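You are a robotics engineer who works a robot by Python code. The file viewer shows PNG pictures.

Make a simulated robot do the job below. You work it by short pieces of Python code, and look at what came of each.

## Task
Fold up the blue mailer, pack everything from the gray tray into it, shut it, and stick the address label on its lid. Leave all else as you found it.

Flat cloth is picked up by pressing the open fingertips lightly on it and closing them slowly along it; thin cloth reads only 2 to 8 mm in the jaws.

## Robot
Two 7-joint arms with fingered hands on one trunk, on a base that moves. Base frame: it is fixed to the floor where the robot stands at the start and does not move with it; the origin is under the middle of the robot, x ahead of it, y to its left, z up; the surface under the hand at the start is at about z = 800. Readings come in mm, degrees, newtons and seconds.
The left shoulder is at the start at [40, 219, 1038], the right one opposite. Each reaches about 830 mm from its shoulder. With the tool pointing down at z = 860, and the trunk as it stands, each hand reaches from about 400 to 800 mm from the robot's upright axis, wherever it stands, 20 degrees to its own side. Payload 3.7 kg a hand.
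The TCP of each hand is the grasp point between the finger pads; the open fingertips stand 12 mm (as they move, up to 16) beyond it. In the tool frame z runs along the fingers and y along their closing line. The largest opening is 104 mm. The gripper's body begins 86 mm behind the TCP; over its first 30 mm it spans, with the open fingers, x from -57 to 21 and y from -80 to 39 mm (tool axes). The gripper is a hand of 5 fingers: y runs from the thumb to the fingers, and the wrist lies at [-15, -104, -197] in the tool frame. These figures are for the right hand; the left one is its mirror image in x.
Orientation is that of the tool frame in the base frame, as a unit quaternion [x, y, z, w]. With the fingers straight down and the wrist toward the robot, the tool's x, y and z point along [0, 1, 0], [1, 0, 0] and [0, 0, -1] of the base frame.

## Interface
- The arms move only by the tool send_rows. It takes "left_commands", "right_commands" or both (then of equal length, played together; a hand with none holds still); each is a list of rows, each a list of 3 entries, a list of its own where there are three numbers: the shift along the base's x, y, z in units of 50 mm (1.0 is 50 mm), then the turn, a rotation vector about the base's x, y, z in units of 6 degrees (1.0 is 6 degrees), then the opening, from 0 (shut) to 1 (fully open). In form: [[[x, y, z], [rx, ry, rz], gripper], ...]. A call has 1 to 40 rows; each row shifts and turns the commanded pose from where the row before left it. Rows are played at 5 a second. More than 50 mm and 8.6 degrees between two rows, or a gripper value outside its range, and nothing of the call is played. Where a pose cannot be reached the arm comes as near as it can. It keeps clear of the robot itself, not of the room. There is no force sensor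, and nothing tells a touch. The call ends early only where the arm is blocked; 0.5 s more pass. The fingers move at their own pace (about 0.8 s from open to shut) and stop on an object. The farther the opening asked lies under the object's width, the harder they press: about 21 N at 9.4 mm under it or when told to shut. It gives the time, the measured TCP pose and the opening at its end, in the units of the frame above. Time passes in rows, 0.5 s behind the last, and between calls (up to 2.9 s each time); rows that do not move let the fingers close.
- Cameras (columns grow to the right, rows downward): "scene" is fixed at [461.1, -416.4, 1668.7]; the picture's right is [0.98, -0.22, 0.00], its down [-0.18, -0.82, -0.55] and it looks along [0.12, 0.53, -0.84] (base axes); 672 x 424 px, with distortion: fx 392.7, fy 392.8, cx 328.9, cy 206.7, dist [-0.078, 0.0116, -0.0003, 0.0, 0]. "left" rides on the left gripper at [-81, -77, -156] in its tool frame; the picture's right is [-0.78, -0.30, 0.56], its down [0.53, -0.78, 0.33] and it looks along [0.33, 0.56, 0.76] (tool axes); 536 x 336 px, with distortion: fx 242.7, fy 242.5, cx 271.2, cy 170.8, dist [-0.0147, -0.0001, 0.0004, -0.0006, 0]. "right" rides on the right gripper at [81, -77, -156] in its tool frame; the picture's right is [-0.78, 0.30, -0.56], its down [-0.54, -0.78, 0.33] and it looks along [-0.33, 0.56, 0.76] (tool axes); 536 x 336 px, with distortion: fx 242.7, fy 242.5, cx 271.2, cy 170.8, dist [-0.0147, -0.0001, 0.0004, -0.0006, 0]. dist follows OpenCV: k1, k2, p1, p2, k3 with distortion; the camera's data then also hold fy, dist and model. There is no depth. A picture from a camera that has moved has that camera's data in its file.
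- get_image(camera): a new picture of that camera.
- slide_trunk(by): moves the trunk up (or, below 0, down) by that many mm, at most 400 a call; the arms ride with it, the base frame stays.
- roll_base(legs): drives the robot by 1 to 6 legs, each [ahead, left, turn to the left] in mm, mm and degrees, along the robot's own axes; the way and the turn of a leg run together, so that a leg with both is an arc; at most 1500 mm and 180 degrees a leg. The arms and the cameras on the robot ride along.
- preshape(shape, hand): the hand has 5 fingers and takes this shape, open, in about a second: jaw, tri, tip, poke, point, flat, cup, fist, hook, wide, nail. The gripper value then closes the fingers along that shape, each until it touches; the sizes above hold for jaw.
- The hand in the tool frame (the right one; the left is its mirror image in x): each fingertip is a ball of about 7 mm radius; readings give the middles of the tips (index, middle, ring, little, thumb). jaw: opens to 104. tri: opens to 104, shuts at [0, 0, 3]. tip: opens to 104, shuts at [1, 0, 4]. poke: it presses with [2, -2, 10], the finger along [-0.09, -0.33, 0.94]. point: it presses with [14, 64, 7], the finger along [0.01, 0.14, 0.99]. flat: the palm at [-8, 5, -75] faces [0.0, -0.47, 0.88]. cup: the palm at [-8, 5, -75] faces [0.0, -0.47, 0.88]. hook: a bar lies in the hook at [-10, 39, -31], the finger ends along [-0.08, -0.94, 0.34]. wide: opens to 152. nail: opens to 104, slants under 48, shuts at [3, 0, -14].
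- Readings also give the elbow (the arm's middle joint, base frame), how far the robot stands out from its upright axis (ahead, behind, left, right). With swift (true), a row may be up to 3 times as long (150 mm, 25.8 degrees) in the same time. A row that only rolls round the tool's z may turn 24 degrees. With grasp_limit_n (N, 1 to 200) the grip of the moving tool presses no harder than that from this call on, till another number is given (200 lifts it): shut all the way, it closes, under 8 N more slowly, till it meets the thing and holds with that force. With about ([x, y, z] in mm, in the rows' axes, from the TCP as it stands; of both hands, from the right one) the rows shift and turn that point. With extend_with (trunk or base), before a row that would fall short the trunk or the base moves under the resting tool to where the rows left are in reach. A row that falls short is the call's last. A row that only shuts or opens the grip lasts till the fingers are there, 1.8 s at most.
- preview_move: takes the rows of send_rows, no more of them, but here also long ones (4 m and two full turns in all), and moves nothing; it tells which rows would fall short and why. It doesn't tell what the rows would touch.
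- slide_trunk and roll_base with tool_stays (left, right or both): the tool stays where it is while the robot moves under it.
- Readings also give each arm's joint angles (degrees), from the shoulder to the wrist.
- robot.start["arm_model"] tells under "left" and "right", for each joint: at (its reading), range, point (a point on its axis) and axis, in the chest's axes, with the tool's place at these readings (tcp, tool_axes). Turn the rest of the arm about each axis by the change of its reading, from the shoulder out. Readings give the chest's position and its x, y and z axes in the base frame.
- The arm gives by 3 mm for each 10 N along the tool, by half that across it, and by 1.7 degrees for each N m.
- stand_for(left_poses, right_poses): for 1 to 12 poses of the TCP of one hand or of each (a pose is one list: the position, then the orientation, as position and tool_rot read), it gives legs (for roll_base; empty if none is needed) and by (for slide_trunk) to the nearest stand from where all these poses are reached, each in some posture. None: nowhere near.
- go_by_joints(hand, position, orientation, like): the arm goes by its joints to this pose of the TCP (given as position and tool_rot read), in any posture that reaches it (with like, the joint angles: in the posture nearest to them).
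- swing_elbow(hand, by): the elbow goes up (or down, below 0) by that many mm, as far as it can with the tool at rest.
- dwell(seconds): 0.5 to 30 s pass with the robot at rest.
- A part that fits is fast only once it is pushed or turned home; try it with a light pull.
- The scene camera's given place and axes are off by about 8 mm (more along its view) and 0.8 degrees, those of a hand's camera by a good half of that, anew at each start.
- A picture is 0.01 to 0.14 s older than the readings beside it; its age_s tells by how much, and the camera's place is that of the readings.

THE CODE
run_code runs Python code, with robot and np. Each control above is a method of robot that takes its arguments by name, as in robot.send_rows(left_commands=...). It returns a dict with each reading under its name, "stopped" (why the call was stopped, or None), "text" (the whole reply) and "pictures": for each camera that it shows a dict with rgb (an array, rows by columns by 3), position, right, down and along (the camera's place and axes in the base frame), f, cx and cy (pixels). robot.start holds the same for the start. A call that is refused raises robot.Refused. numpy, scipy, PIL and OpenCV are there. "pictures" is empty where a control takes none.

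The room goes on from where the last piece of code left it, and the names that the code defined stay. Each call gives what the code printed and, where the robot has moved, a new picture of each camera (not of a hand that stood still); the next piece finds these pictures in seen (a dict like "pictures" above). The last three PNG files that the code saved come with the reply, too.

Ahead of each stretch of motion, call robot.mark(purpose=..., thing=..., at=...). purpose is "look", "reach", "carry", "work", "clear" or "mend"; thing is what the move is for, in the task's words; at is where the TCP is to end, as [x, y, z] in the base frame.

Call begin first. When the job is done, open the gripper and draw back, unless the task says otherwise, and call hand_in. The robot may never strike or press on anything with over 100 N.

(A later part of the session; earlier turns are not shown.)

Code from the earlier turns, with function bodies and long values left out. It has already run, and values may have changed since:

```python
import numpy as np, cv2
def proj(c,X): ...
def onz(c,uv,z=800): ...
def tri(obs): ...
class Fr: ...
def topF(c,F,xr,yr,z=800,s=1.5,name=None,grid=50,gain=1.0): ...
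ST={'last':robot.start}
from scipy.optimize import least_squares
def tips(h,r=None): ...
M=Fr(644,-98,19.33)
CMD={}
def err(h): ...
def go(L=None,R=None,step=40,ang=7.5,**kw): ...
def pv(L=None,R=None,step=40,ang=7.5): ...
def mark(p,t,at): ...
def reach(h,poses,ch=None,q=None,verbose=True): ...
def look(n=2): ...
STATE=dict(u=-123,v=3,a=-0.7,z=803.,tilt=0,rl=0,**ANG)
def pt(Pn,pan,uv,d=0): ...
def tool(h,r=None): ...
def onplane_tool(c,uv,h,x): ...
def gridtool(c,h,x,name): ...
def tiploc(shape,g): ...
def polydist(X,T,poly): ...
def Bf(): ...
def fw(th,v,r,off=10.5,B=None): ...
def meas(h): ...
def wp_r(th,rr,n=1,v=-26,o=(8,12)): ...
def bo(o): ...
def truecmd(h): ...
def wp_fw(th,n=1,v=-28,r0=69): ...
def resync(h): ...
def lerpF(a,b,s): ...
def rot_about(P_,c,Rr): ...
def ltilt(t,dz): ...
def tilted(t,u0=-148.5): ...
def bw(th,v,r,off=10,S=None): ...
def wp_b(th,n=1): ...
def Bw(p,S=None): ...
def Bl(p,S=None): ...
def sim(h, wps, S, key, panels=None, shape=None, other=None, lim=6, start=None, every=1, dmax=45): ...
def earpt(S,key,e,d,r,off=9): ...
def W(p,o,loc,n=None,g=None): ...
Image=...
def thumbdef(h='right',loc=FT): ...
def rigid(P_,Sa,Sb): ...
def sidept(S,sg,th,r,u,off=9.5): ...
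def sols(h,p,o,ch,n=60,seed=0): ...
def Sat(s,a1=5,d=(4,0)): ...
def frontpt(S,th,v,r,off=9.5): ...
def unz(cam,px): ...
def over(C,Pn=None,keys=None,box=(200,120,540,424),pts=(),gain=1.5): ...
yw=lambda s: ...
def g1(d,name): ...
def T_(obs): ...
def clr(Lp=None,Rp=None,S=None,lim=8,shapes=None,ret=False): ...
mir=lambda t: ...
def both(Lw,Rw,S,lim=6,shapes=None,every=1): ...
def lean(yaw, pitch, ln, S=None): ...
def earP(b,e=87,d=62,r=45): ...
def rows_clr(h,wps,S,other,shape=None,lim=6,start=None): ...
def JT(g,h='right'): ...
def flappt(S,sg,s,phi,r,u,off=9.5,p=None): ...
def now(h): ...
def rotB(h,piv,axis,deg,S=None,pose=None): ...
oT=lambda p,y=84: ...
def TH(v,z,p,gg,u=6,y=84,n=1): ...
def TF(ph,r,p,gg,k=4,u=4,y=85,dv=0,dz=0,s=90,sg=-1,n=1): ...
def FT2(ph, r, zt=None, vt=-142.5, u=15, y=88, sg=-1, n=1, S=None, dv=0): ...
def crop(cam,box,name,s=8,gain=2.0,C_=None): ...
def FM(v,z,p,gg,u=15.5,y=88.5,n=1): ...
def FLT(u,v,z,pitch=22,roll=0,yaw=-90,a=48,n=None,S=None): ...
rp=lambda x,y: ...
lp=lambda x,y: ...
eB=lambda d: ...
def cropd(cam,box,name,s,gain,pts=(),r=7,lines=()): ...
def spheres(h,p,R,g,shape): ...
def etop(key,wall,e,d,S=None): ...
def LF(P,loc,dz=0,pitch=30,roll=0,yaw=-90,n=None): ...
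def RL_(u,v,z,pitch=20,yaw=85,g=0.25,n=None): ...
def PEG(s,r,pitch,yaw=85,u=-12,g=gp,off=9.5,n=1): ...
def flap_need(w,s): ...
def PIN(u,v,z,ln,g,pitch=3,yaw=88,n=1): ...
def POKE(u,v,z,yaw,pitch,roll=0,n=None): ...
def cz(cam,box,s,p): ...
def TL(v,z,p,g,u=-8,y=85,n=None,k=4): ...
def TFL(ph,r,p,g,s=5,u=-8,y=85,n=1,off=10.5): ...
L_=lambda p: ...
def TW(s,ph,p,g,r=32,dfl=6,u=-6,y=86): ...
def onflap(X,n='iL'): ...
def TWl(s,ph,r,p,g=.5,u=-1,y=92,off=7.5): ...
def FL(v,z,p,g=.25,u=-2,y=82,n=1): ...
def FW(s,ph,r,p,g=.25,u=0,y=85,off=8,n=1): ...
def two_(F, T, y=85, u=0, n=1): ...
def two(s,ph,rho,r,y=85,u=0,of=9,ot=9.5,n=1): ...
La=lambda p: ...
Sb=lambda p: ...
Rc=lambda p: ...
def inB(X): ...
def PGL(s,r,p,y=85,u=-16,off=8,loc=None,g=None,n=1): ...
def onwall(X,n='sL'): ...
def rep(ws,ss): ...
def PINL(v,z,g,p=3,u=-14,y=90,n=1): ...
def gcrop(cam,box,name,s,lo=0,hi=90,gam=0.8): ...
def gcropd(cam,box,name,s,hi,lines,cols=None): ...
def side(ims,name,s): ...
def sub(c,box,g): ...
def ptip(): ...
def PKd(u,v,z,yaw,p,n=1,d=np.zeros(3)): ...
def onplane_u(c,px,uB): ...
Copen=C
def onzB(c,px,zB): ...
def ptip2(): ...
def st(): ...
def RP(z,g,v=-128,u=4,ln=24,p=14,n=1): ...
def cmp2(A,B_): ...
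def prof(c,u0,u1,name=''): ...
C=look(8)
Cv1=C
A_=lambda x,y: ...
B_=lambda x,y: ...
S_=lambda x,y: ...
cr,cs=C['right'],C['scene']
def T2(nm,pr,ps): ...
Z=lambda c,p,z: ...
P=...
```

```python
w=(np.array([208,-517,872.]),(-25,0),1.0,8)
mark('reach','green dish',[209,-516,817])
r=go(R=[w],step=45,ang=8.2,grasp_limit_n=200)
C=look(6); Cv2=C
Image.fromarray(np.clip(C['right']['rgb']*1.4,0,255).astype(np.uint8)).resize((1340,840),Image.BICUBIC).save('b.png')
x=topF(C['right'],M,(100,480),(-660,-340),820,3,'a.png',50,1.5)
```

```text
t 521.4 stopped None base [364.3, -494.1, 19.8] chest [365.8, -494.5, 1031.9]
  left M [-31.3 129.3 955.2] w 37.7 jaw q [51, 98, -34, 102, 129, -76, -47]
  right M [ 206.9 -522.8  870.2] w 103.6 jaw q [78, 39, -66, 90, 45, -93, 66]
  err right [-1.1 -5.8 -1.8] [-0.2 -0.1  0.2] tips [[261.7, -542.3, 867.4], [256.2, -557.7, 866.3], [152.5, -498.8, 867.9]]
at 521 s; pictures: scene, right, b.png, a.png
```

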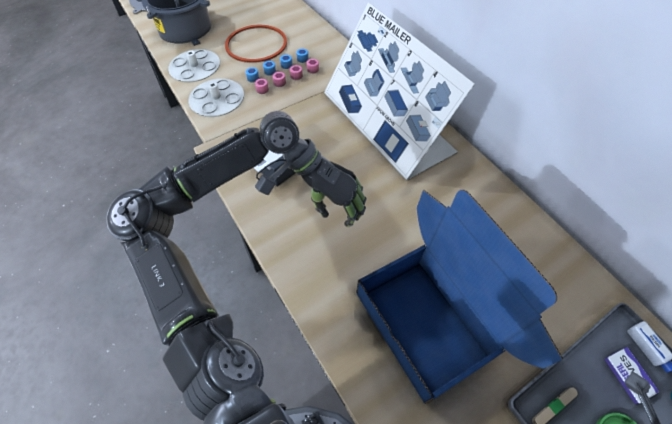

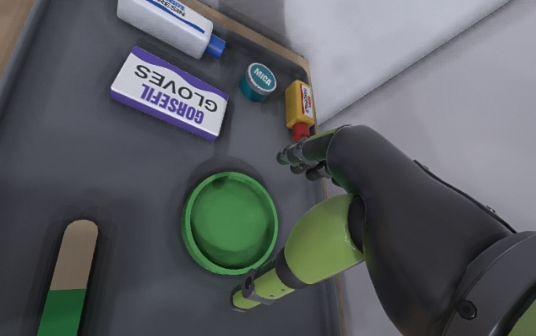

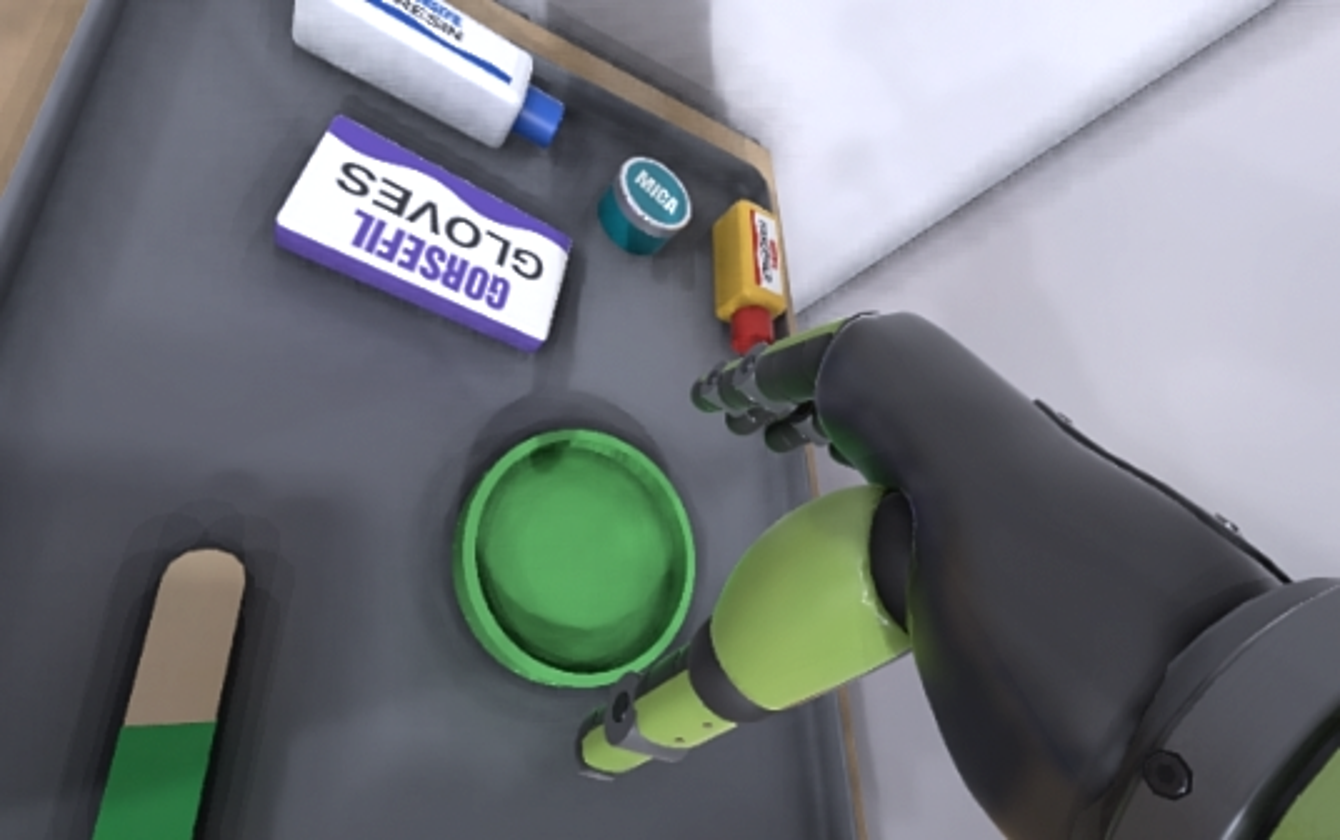

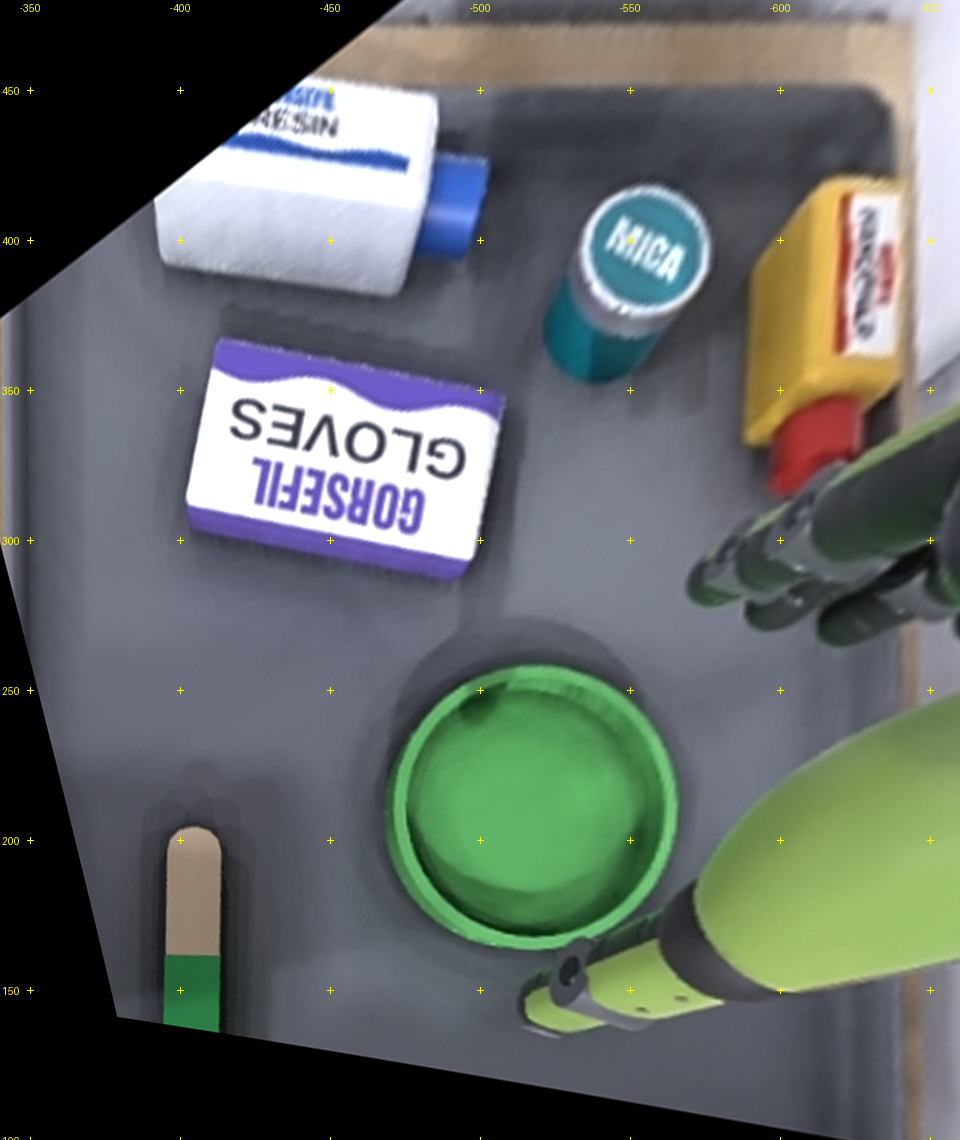

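```python
resync('right'); resync('left'); print(CMD['right'][0], err('right'))
c2=Cv2['right']; c1=Cv1['right']
D_=lambda x,y:(x/2.5-0.5,y/2.5-0.5)
# dish outer top rim
o1=[B_(*p) for p in ((742,600),(900,388),(1127,620),(1050,455),(790,445),(1105,735))]
top=lambda x,y:proj(c2,M.w([480-y/3,-340-x/3,820]))
o2=[top(*p) for p in ((535,664),(678,800),(635,700),(640,905),(440,700),(394,810),(450,922))]
def f(x):
    r=[]
    for c,o in ((c1,o1),(c2,o2)):
        for p in o: r.append(np.linalg.norm(M.l(onz(c,p,x[2]))[:2]-x[:2])-x[3])
    return r
s=least_squares(f,[210,-517,820,46]); print('dish',s.x.round(1),np.round(s.fun,1))
for nm,p2,ps in (('gl FL',top(188,503),S_(700,380)),('gl BL',top(217,338),S_(855,295)),('gl BR',top(505,393),S_(1112,655)),('gl FR',top(470,562),S_(950,750)),('wb line end',top(407,163),S_(1158,388))):
    X,res=tri([(c2,p2),(cs,ps)]); print(nm,M.l(X).round(1),res)
X,res=tri([(c2,top(195,826)),(c1,B_(676,152))]); print('stick end',M.l(X).round(1),res)
crop('right',(200,20,340,150),'a.png',8,1.5)
```

```text
[ 207.37975742 -518.91002234  870.96      ] (array([-0.5, -3.9, -0.8]), array([-0.2, -0.1,  0.2]))
dish [ 211.2 -518.4  821.    47.4] [ 0.2  0.3  0.1  0.1 -1.1 -0.2 -0.3 -0.5  0.5  0.1  0.2 -0.   0.7]
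gl FL [ 316.2 -402.3  813.7] [array([-0.1,  0.5]), array([ 0.2, -0.1])]
gl BL [ 367.7 -412.1  819. ] [array([-0.4,  0.4]), array([ 0.3, -0. ])]
gl BR [ 345.9 -507.7  822.6] [array([0.5, 0.8]), array([-0. , -0.5])]
gl FR [ 303.1 -503.6  802.4] [array([-0.,  0.]), array([0., 0.])]
wb line end [ 400.  -469.8  840.7] [array([0.2, 0. ]), array([-0.1, -0.1])]
stick end [ 204.7 -405.7  821.7] [array([ 1.2, -0.5]), array([-0.4, -0.3])]
at 521 s; pictures: scene, a.png
```

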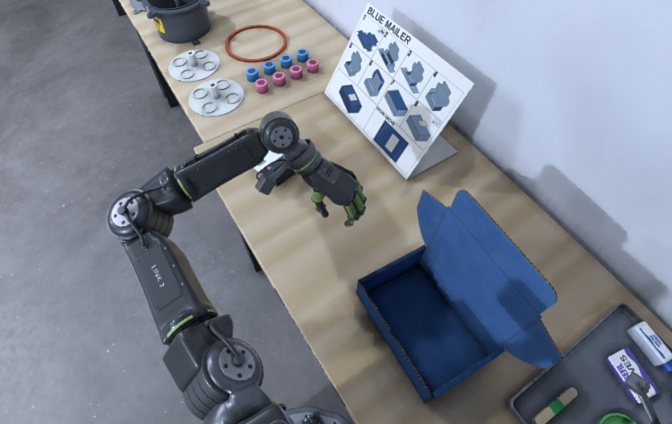

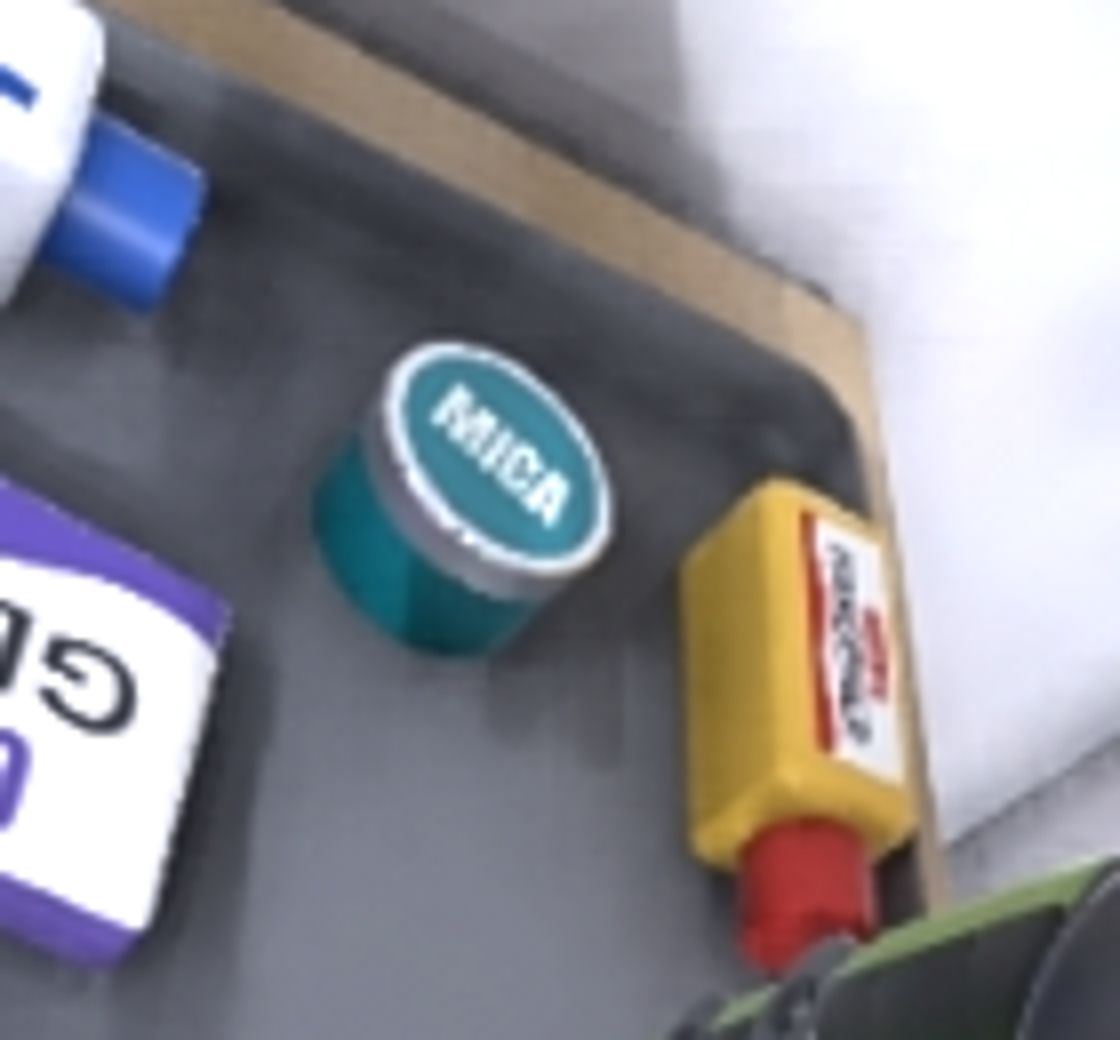

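```python
tg=np.array([212,-516.6,836.])
r=go(R=[(tg+[0,2,0],(-25,0),1.0,2)])
e=M.l(ST['last']['right_position'])-tg; print(e)
tg2=CMD['right'][0]-[e[0]*.8,e[1]*.8,0]; tg2[2]=816.5
r=go(R=[(tg2,None,1.0,2)])
print(M.l(tips('right')).round(1))
C=look(3)
Image.fromarray(np.clip(C['right']['rgb']*1.4,0,255).astype(np.uint8)).resize((1340,840),Image.BICUBIC).save('b.png')
```

```text
t 522.3 stopped None base [364.3, -494.1, 19.8] chest [365.8, -494.5, 1031.9]
  left M [-31.3 129.2 955.2] w 37.7 jaw q [51, 98, -34, 102, 129, -76, -47]
  right M [ 211.7 -516.4  835.6] w 103.6 jaw q [75, 38, -67, 89, 42, -90, 68]
  err right [-0.3 -1.8 -0.4] [-0.2 -0.1  0.2] tips [[266.5, -535.9, 832.8], [261.0, -551.4, 831.7], [157.3, -492.4, 833.3]]
[-0.29394212  0.21363781 -0.4       ]
t 523.0 stopped None base [364.3, -494.1, 19.8] chest [365.9, -494.5, 1031.9]
  left M [-31.3 129.2 955.2] w 37.7 jaw q [51, 98, -34, 102, 129, -76, -47]
  right M [ 212.9 -517.2  815.5] w 103.5 jaw q [73, 38, -68, 88, 41, -88, 69]
  err right [ 0.7 -2.5 -1. ] [-0.2 -0.1  0.2] tips [[267.7, -536.8, 812.7], [262.2, -552.2, 811.6], [158.4, -493.2, 813.2]]
[[ 267.7 -536.8  812.7]
 [ 262.2 -552.2  811.6]
 [ 256.2 -566.5  816.1]
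 [ 246.8 -580.7  834.8]
 [ 158.4 -493.2  813.2]]
at 523 s; pictures: scene, right, b.png
```

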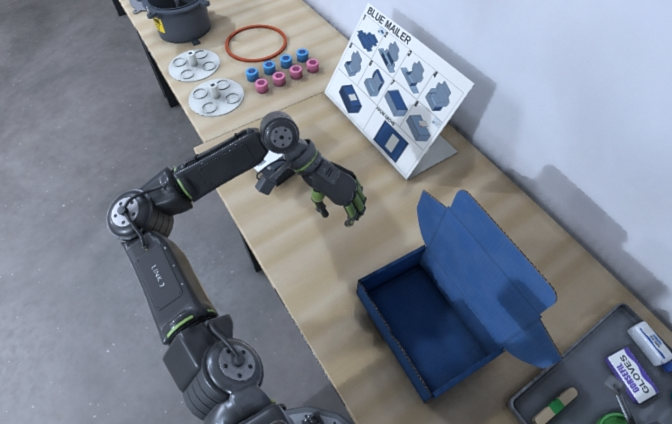

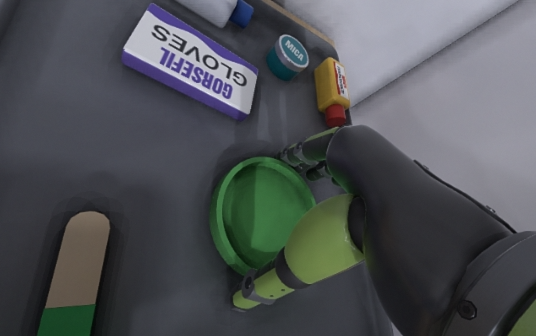

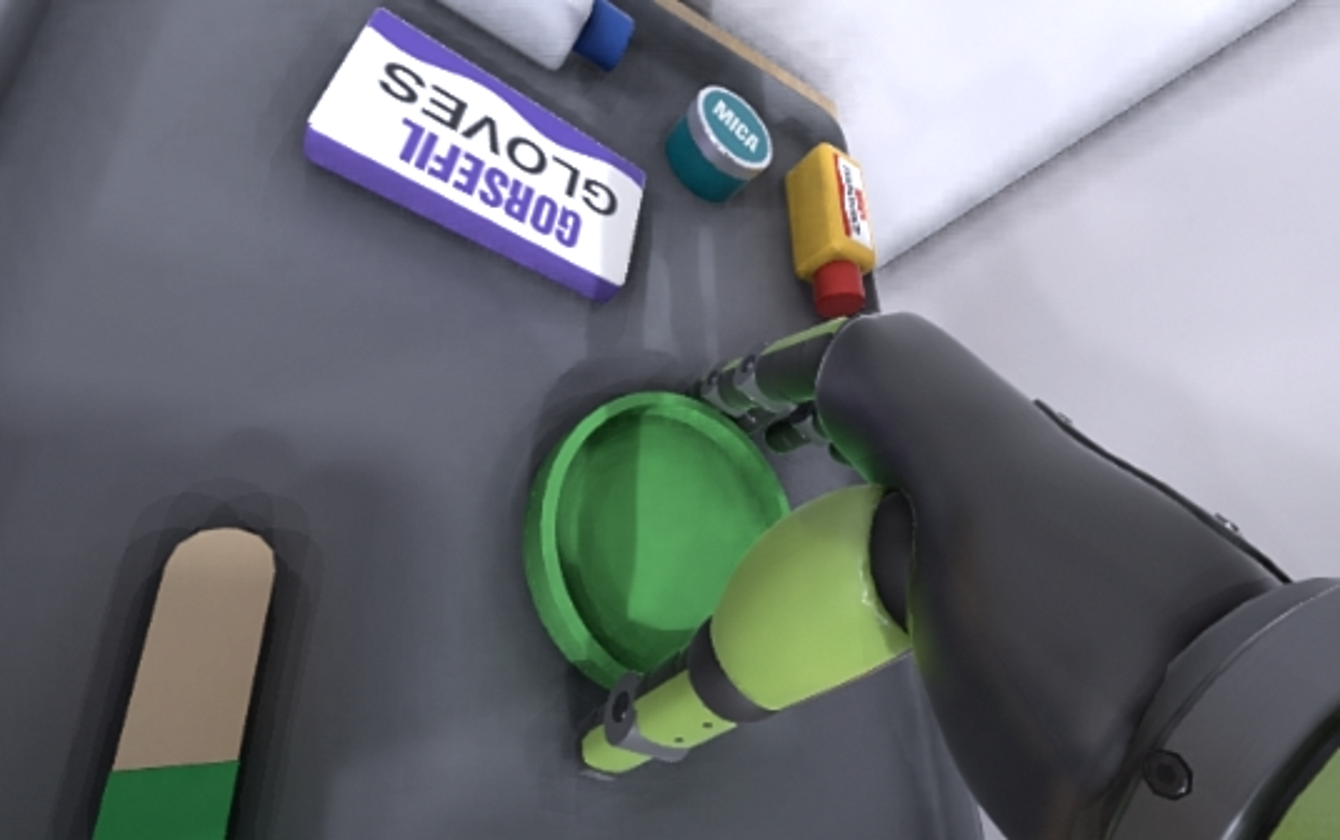

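```python
Cv3=C
r=go(R=[(None,None,0.0,1),(None,None,0.0,1)],grasp_limit_n=9)
print(ST['last']['right_fingertips'])
a=STATE['a']
Rw=[(np.array([205,-513,865.]),(-23,0),0,1),(np.array([110,-470,915.]),(-10,0),0,3),(np.array([20,-365,925.]),(3,0),0,3),(Bw([-8,-60,122]),(a+15,0),0,4),(Bw([-1,50,112]),(a+22,0),0,3),(Bw([0,60,75]),(a+22,0),0,1),(Bw([0,60,30]),(a+22,0),0,1)]
Rchk=[(w[0],w[1],0.93,w[3]) for w in Rw]+[(Bw([0,60,12]),(a+22,0),1.0,1)]
rows_clr('right',Rchk,STATE,None,lim=12,start=(CMD['right'][0],CMD['right'][1],.93))
pv(R=Rw,step=50)
```

```text
t 524.1 stopped None base [364.3, -494.1, 19.8] chest [365.6, -494.5, 1031.9]
  left M [-31.5 129.3 955.2] w 37.7 jaw q [51, 98, -34, 102, 129, -76, -47]
  right M [ 212.5 -517.1  816. ] w 94.2 jaw q [73, 38, -68, 88, 41, -88, 69]
  err right [ 0.3 -2.3 -0.5] [-0.2 -0.1  0.2] tips [[265.4, -534.5, 812.8], [256.0, -548.6, 812.5], [164.7, -494.6, 812.7]]
[[6.3, 55.3, 3.3], [-10.4, 52.7, 3.7], [-27.2, 49.0, 0.2], [-41.9, 49.2, -16.0], [0.4, -52.8, 3.1]]
0 
1 
2 
3 
4 
5 
6 
7 
8 
9 
10 
11 
12 
13 
14 
15 
16 
17 r:table 3 middle | r:base index3,middle2,ring6,thumb4 | r:b middleP12,middle12,ringP11,ring11,little10
17 every row is in reach
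right fingertips at the last pose, as now bent (base frame): [[735.0, -113.0, 828.0], [744.0, -127.0, 828.0], [751.0, -143.0, 832.0], [761.0, -154.0, 848.0], [654.0, -185.0, 829.0]]
at 524 s; pictures: scene, right
```

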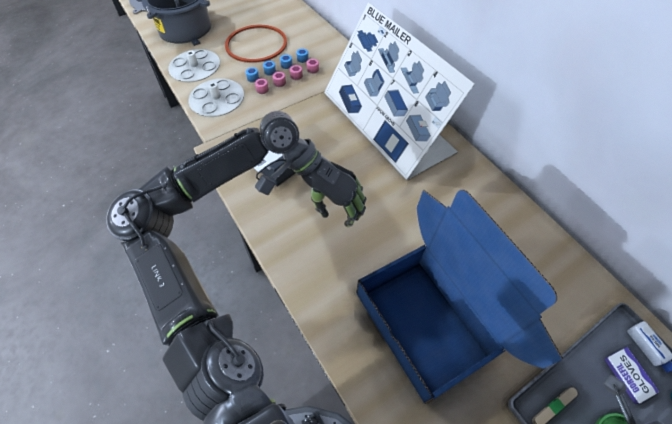

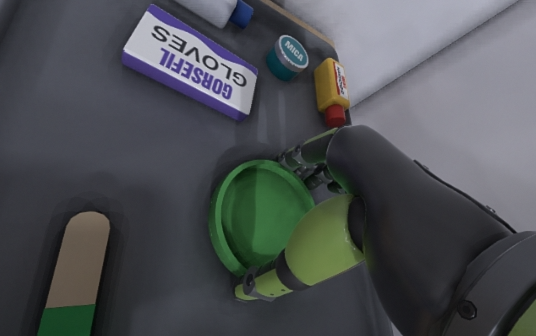

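```python
mark('carry','green dish',Bw([0,60,12]))
r=go(R=Rw,step=50)
print(Bl(M.l(ST['last']['right_position'])))
C=look(3); over(C,box=(240,120,580,424))
```

```text
t 528.0 stopped None base [364.3, -494.1, 19.8] chest [364.7, -493.7, 1031.5]
  left M [-31.4 129.1 955.3] w 37.7 jaw q [51, 98, -34, 102, 129, -76, -46]
  right M [ 27.3 -66.4 835.1] w 93.6 jaw q [90, -13, -90, 84, 54, -82, 80]
  err right [-3.6  1.   2.6] [ 0.1 -0.1 -0. ] tips [[76.5, -44.0, 831.1], [80.0, -59.6, 830.4], [-22.3, -84.4, 832.0]]
[-3.67692294 60.83476371 32.6       ]
at 528 s; pictures: scene, right, a.png, b.png, c.png
```

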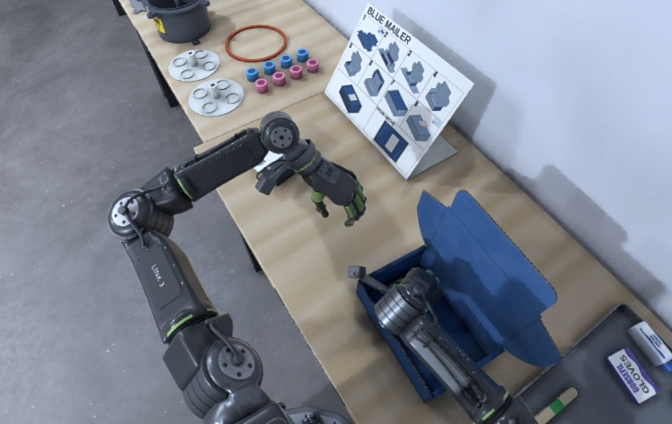

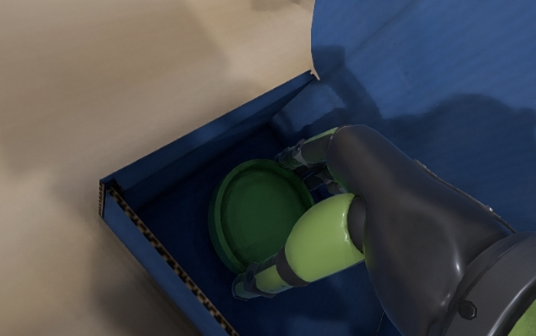

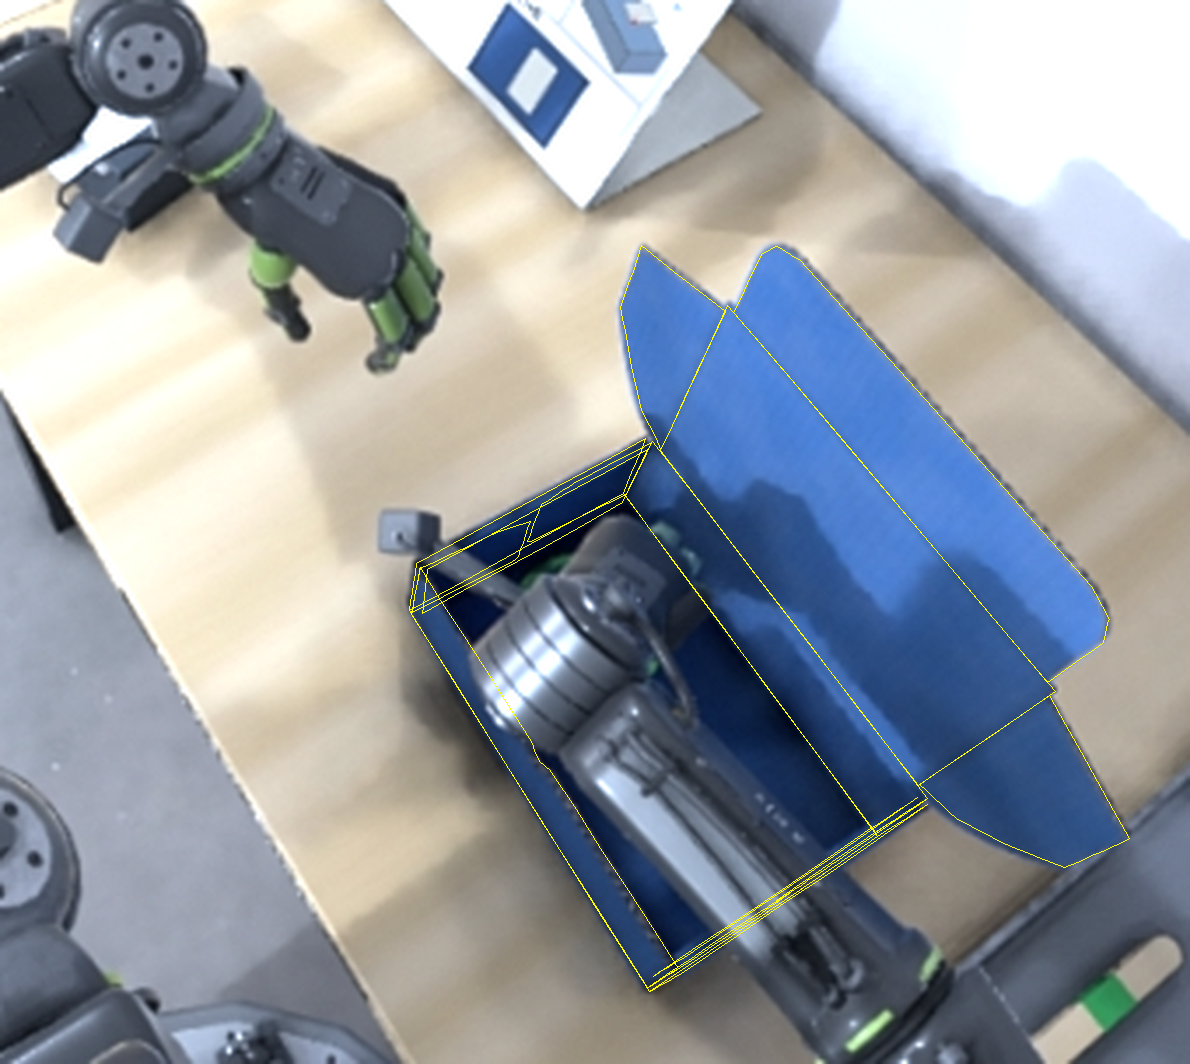

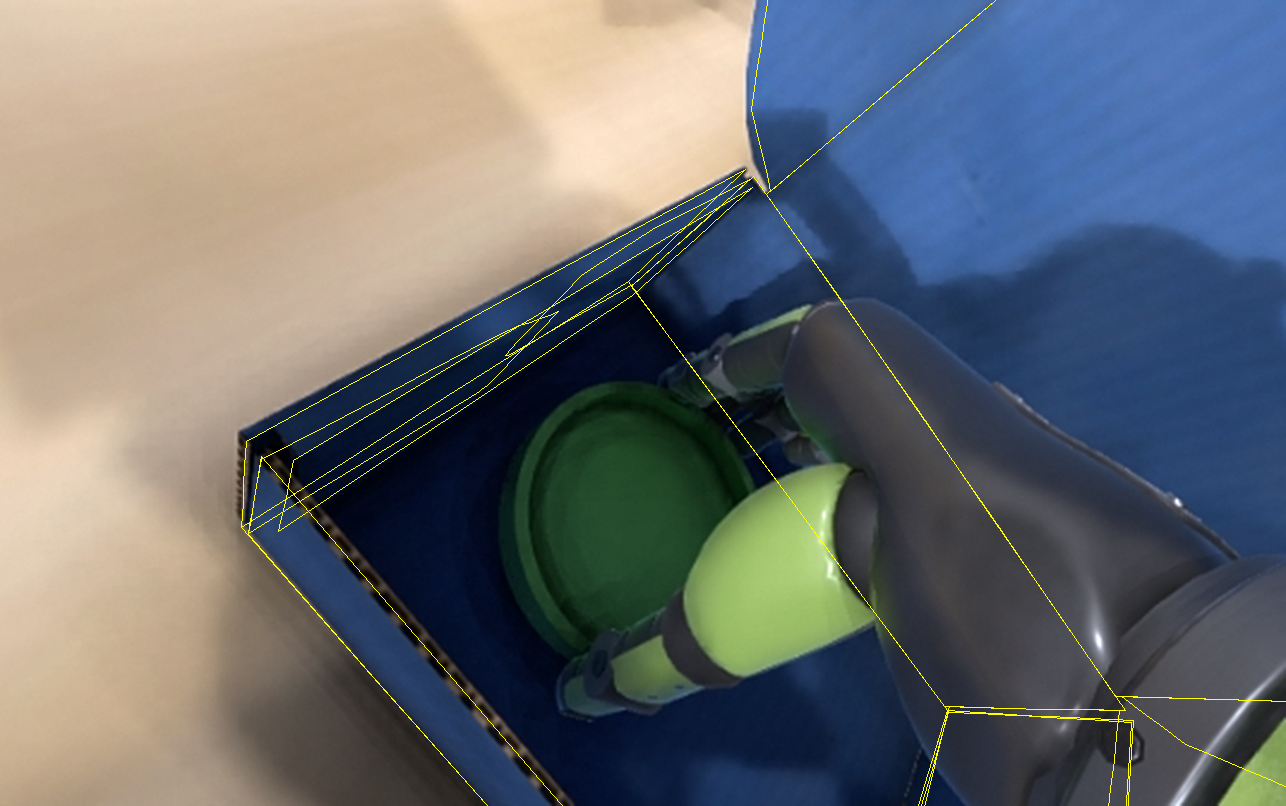

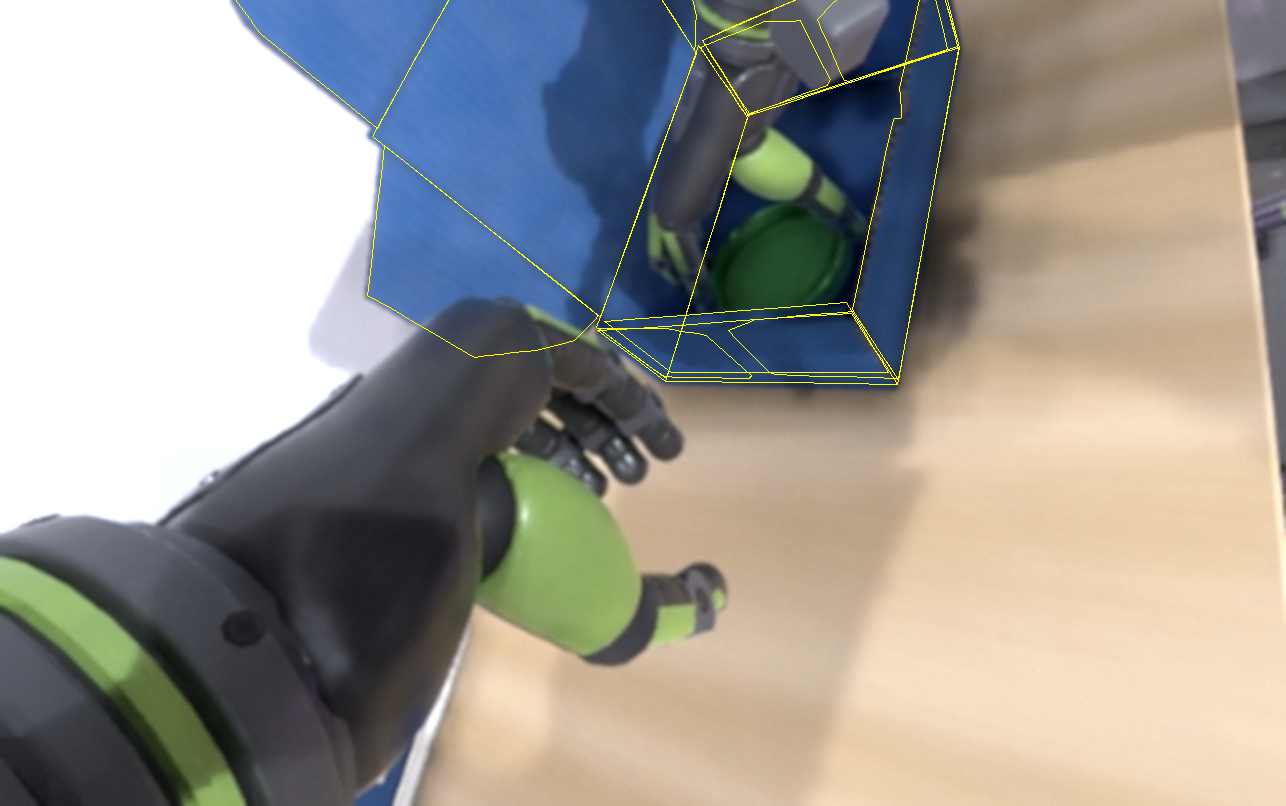

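```python
r=go(R=[(Bw([2,59,11]),(a+22,0),0,2)])
mark('clear','green dish',Bw([0,55,110]))
r=go(R=[(None,None,1.0,1)])
GL=np.array([330.3,-455.]); yG=-11
xd=lambda y:np.array([-np.sin(np.radians(y)),np.cos(np.radians(y))])
pG=np.r_[GL+5*xd(yG),816.5]
Rw=[(Bw([0,58,60]),(a+22,0),1.0,1),(Bw([-2,50,108]),(a+21,0),1.0,1),(Bw([-8,-70,122]),(a+12,0),.8,3),(np.array([20,-365,925.]),(2,0),.75,4),(np.array([120,-455,915.]),(-6,0),.75,3),(pG+[-25,0,60],(yG,2),.74,4),(pG+[0,0,28],(yG,2),.74,1)]
rows_clr('right',Rw,STATE,None,lim=8)
mark('reach','gloves box',pG)
r=go(R=Rw,step=50)
C=look(4)
x=topF(C['right'],M,(250,470),(-620,-350),821,3.5,'a.png',50,1.5)
```

```text
t 528.8 stopped None base [364.3, -494.1, 19.8] chest [364.1, -493.8, 1034.9]
  left M [-32.  129.1 955.4] w 37.7 jaw q [48, 98, -33, 102, 130, -75, -48]
  right M [ 32.5 -68.6 815.3] w 92.0 jaw q [88, -13, -92, 83, 51, -81, 81]
  err right [-0.3 -0.2  1.8] [ 0.1 -0.1 -0. ] tips [[81.7, -46.3, 811.3], [85.2, -61.9, 810.6], [-17.0, -86.6, 812.2]]
t 530.3 stopped None base [364.3, -494.1, 19.8] chest [364.1, -493.7, 1034.9]
  left M [-32.  129.3 955.4] w 37.7 jaw q [48, 98, -33, 102, 130, -75, -48]
  right M [ 31.4 -68.7 813. ] w 101.5 jaw q [88, -13, -92, 83, 51, -81, 81]
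  err right [-1.4 -0.2 -0.5] [-0.1 -0.2 -0. ] tips [[83.7, -44.3, 810.9], [91.6, -59.0, 808.9], [-25.2, -87.7, 811.6]]
0 
1 
2 
3 
4 
5 
6 
7 
8 
9 
10 
11 
12 
13 
14 
15 
16 
17 
t 534.9 stopped None base [364.3, -494.1, 19.8] chest [366.4, -494.5, 1037.1]
  left M [-30.2 128.7 955.6] w 37.7 jaw q [51, 98, -36, 102, 129, -75, -48]
  right M [ 331.4 -448.2  844.7] w 75.3 jaw q [90, 17, -90, 47, 61, -62, 49]
  err right [0.2 1.9 0.2] [-0.2  0.  -0.1] tips [[377.4, -450.7, 842.7], [374.5, -467.2, 842.2], [287.0, -438.9, 840.6]]
at 535 s; pictures: scene, right, a.png
```

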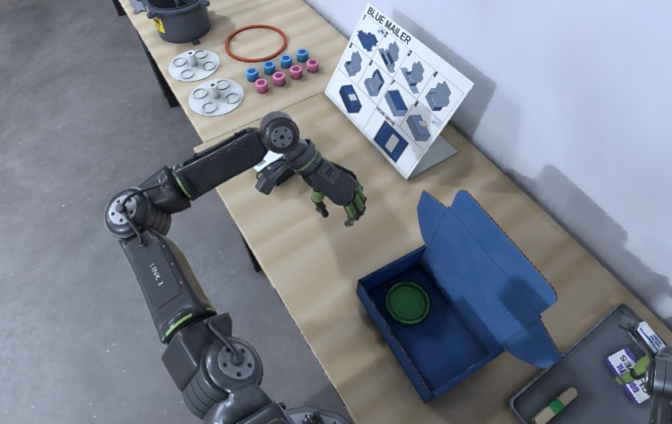

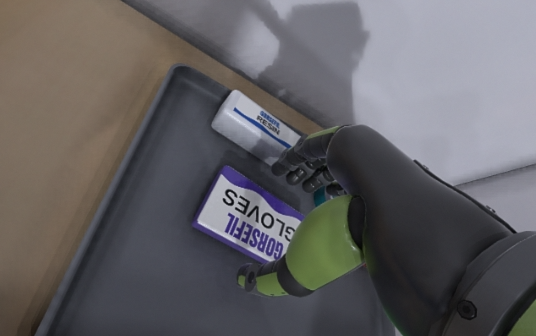

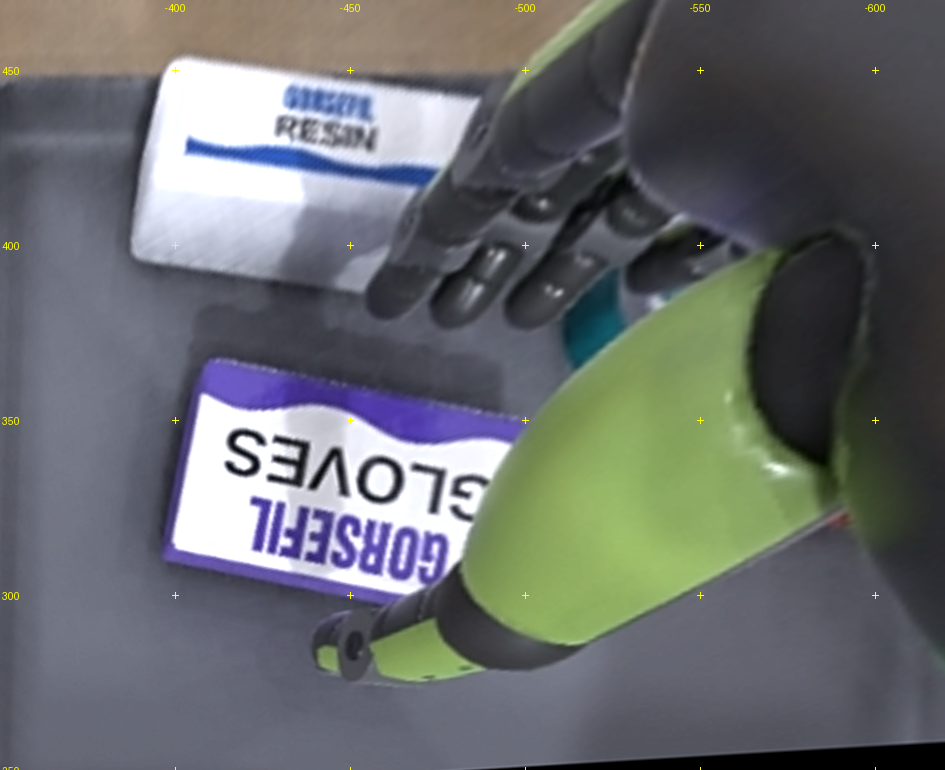

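```python
Cv4=C
print('dish',Bl(M.l(onz(C['scene'],(408,303),818))).round(1))
r=go(R=[(pG+[0,0,0],(yG,2),.74,2)])
r=go(R=[(None,None,0.0,1),(None,None,0.0,1)],grasp_limit_n=9); print(ST['last']['right_fingertips'])
pB=[-14,-47]
Rw=[(pG+[-6,0,46],(yG,2),0,1),(np.array([150,-455,910.]),(-7,2),0,4),(np.array([30,-375,925.]),(-3,2),0,3),(Bw([-12,-110,122]),(a,2),0,3),(Bw([pB[0],pB[1]-5,108]),(a,2),0,2),(Bw([*pB,65]),(a,2),0,1),(Bw([*pB,26]),(a,2),0,1)]
Rchk=[(w[0],w[1],0.56,w[3]) for w in Rw]+[(Bw([*pB,12]),(a,2),.7,1)]
rows_clr('right',Rchk,STATE,None,lim=10,start=(CMD['right'][0],CMD['right'][1],.56))
pv(R=Rw,step=50)
```

```text
dish [-1.7 52.7 15.5]
t 536.4 stopped None base [364.3, -494.0, 19.8] chest [365.0, -494.2, 1035.6]
  left M [-30.5 128.8 955.7] w 37.7 jaw q [51, 98, -35, 102, 129, -75, -48]
  right M [ 330.2 -449.9  816.8] w 80.6 jaw q [88, 17, -93, 47, 62, -59, 50]
  err right [-1.   0.2  0.3] [-0.1  0.2 -0.1] tips [[376.2, -452.4, 814.6], [373.3, -468.8, 814.0], [285.0, -441.4, 811.9]]
t 538.3 stopped None base [364.3, -494.1, 19.8] chest [364.6, -494.3, 1035.6]
  left M [-30.7 128.7 955.7] w 37.7 jaw q [51, 98, -35, 102, 129, -75, -48]
  right M [ 330.1 -448.7  817.1] w 51.0 jaw q [88, 17, -93, 47, 62, -59, 50]
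  err right [-1.2  1.4  0.6] [-0.2  0.2 -0.1] tips [[361.5, -447.7, 813.3], [356.3, -465.3, 813.6], [292.5, -441.4, 812.4]]
[[7.0, 30.5, 4.8], [-11.3, 28.8, 4.5], [-26.6, 28.7, 1.0], [-42.2, 24.9, -12.0], [-0.1, -38.4, 3.5]]
0 
1 
2 
3 
4 
5 
6 
7 
8 
9 
10 
11 
12 
13 
14 
15 r:table 3 thumb | r:base index4,middle4,ring8,thumb2
15 every row is in reach
right fingertips at the last pose, as now bent (base frame): [[740.0, -244.0, 825.0], [744.0, -261.0, 825.0], [748.0, -276.0, 828.0], [748.0, -292.0, 841.0], [675.0, -270.0, 824.0]]
at 538 s; pictures: scene, right
```

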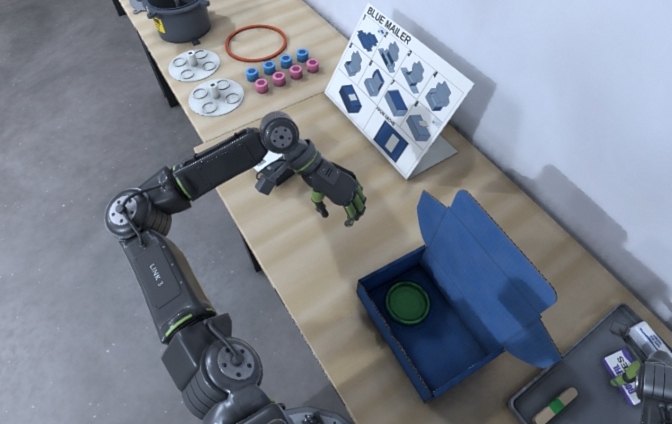

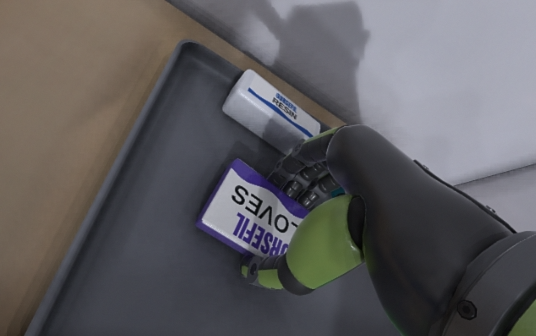

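```python
mark('carry','gloves box',Bw([*pB,12]))
r=go(R=Rw,step=50)
print(Bl(M.l(ST['last']['right_position'])))
C=look(3)
FB=Fr(STATE['u'],STATE['v'],STATE['a'])
zt=M.l(ST['last']['right_position'])[2]+4
x=topF(C['right'],FB,(-100,100),(-140,140),zt,4,'a.png',25,2.0)
```

```text
t 541.8 stopped None base [364.3, -494.1, 19.8] chest [364.3, -493.8, 1038.0]
  left M [-30.5 128.8 955.6] w 37.7 jaw q [51, 98, -36, 102, 129, -75, -48]
  right M [  13.3 -171.5  828.4] w 50.6 jaw q [94, -2, -96, 104, 55, -96, 109]
  err right [ 1.5  2.1 -0.1] [-0.1 -0.   0.1] tips [[44.2, -165.9, 824.7], [41.7, -184.1, 824.9], [-24.9, -169.8, 823.5]]
[-12.64074514 -44.80921337  25.9       ]
at 542 s; pictures: scene, right, a.png
```

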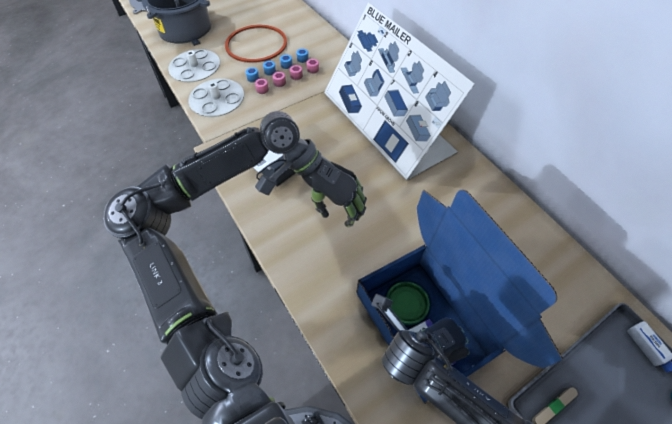

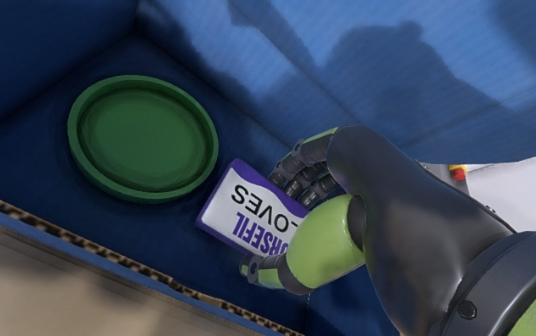

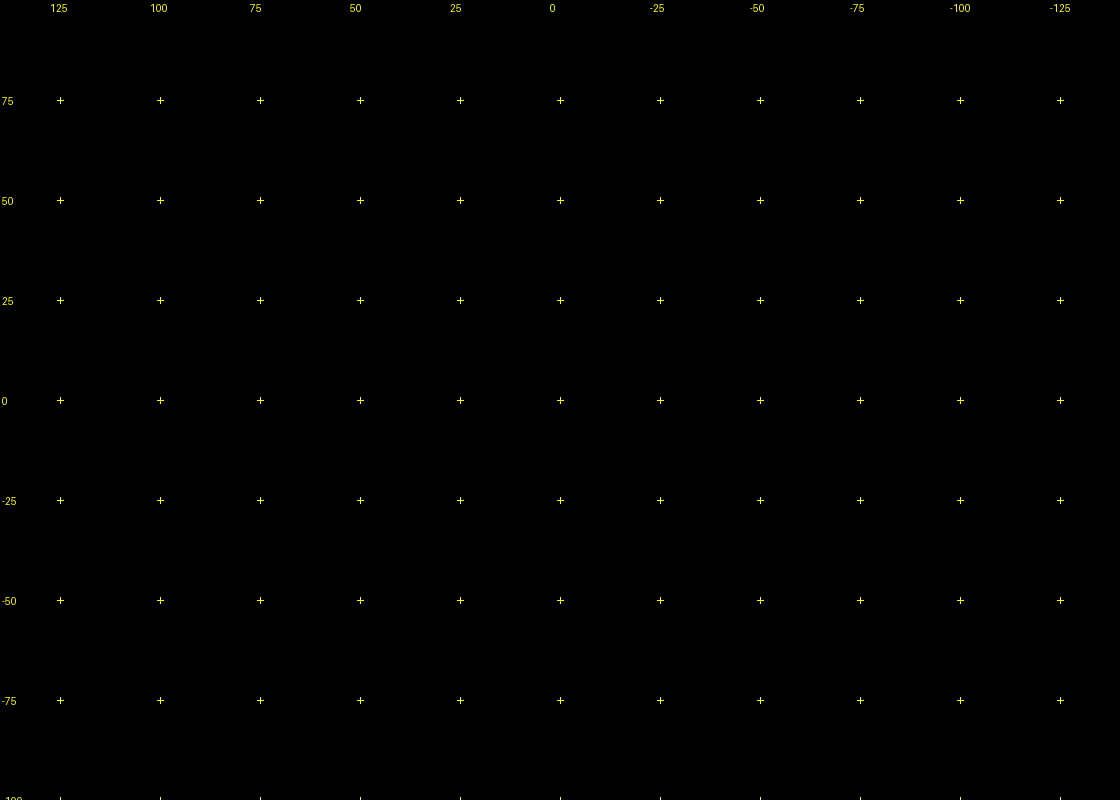

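```python
def FBf(): return Fr(*M.w([STATE['u'],STATE['v'],0])[:2],M.a+STATE['a'])
c=C['right']
print('gloves end',[Bl(M.l(onz(c,p,832.5))).round(1).tolist() for p in ((197,219),(236,158))],'dish edge',[Bl(M.l(onz(c,p,819))).round(1).tolist() for p in ((218,145),(212,170),(200,186),(68,125),(130,75))])
crop('right',(255,20,375,140),'a.png',9,1.5,Cv3)
crop('right',(230,40,350,160),'b.png',9,1.5,Cv2)
```

```text
gloves end [[-44.2, 5.2, 30.0], [10.7, 0.4, 30.0]] dish edge [[20.9, 15.0, 16.5], [-1.4, 9.5, 16.5], [-17.7, 11.4, 16.5], [-27.5, 94.5, 16.5], [28.2, 93.0, 16.5]]
at 542 s; pictures: a.png, b.png
```

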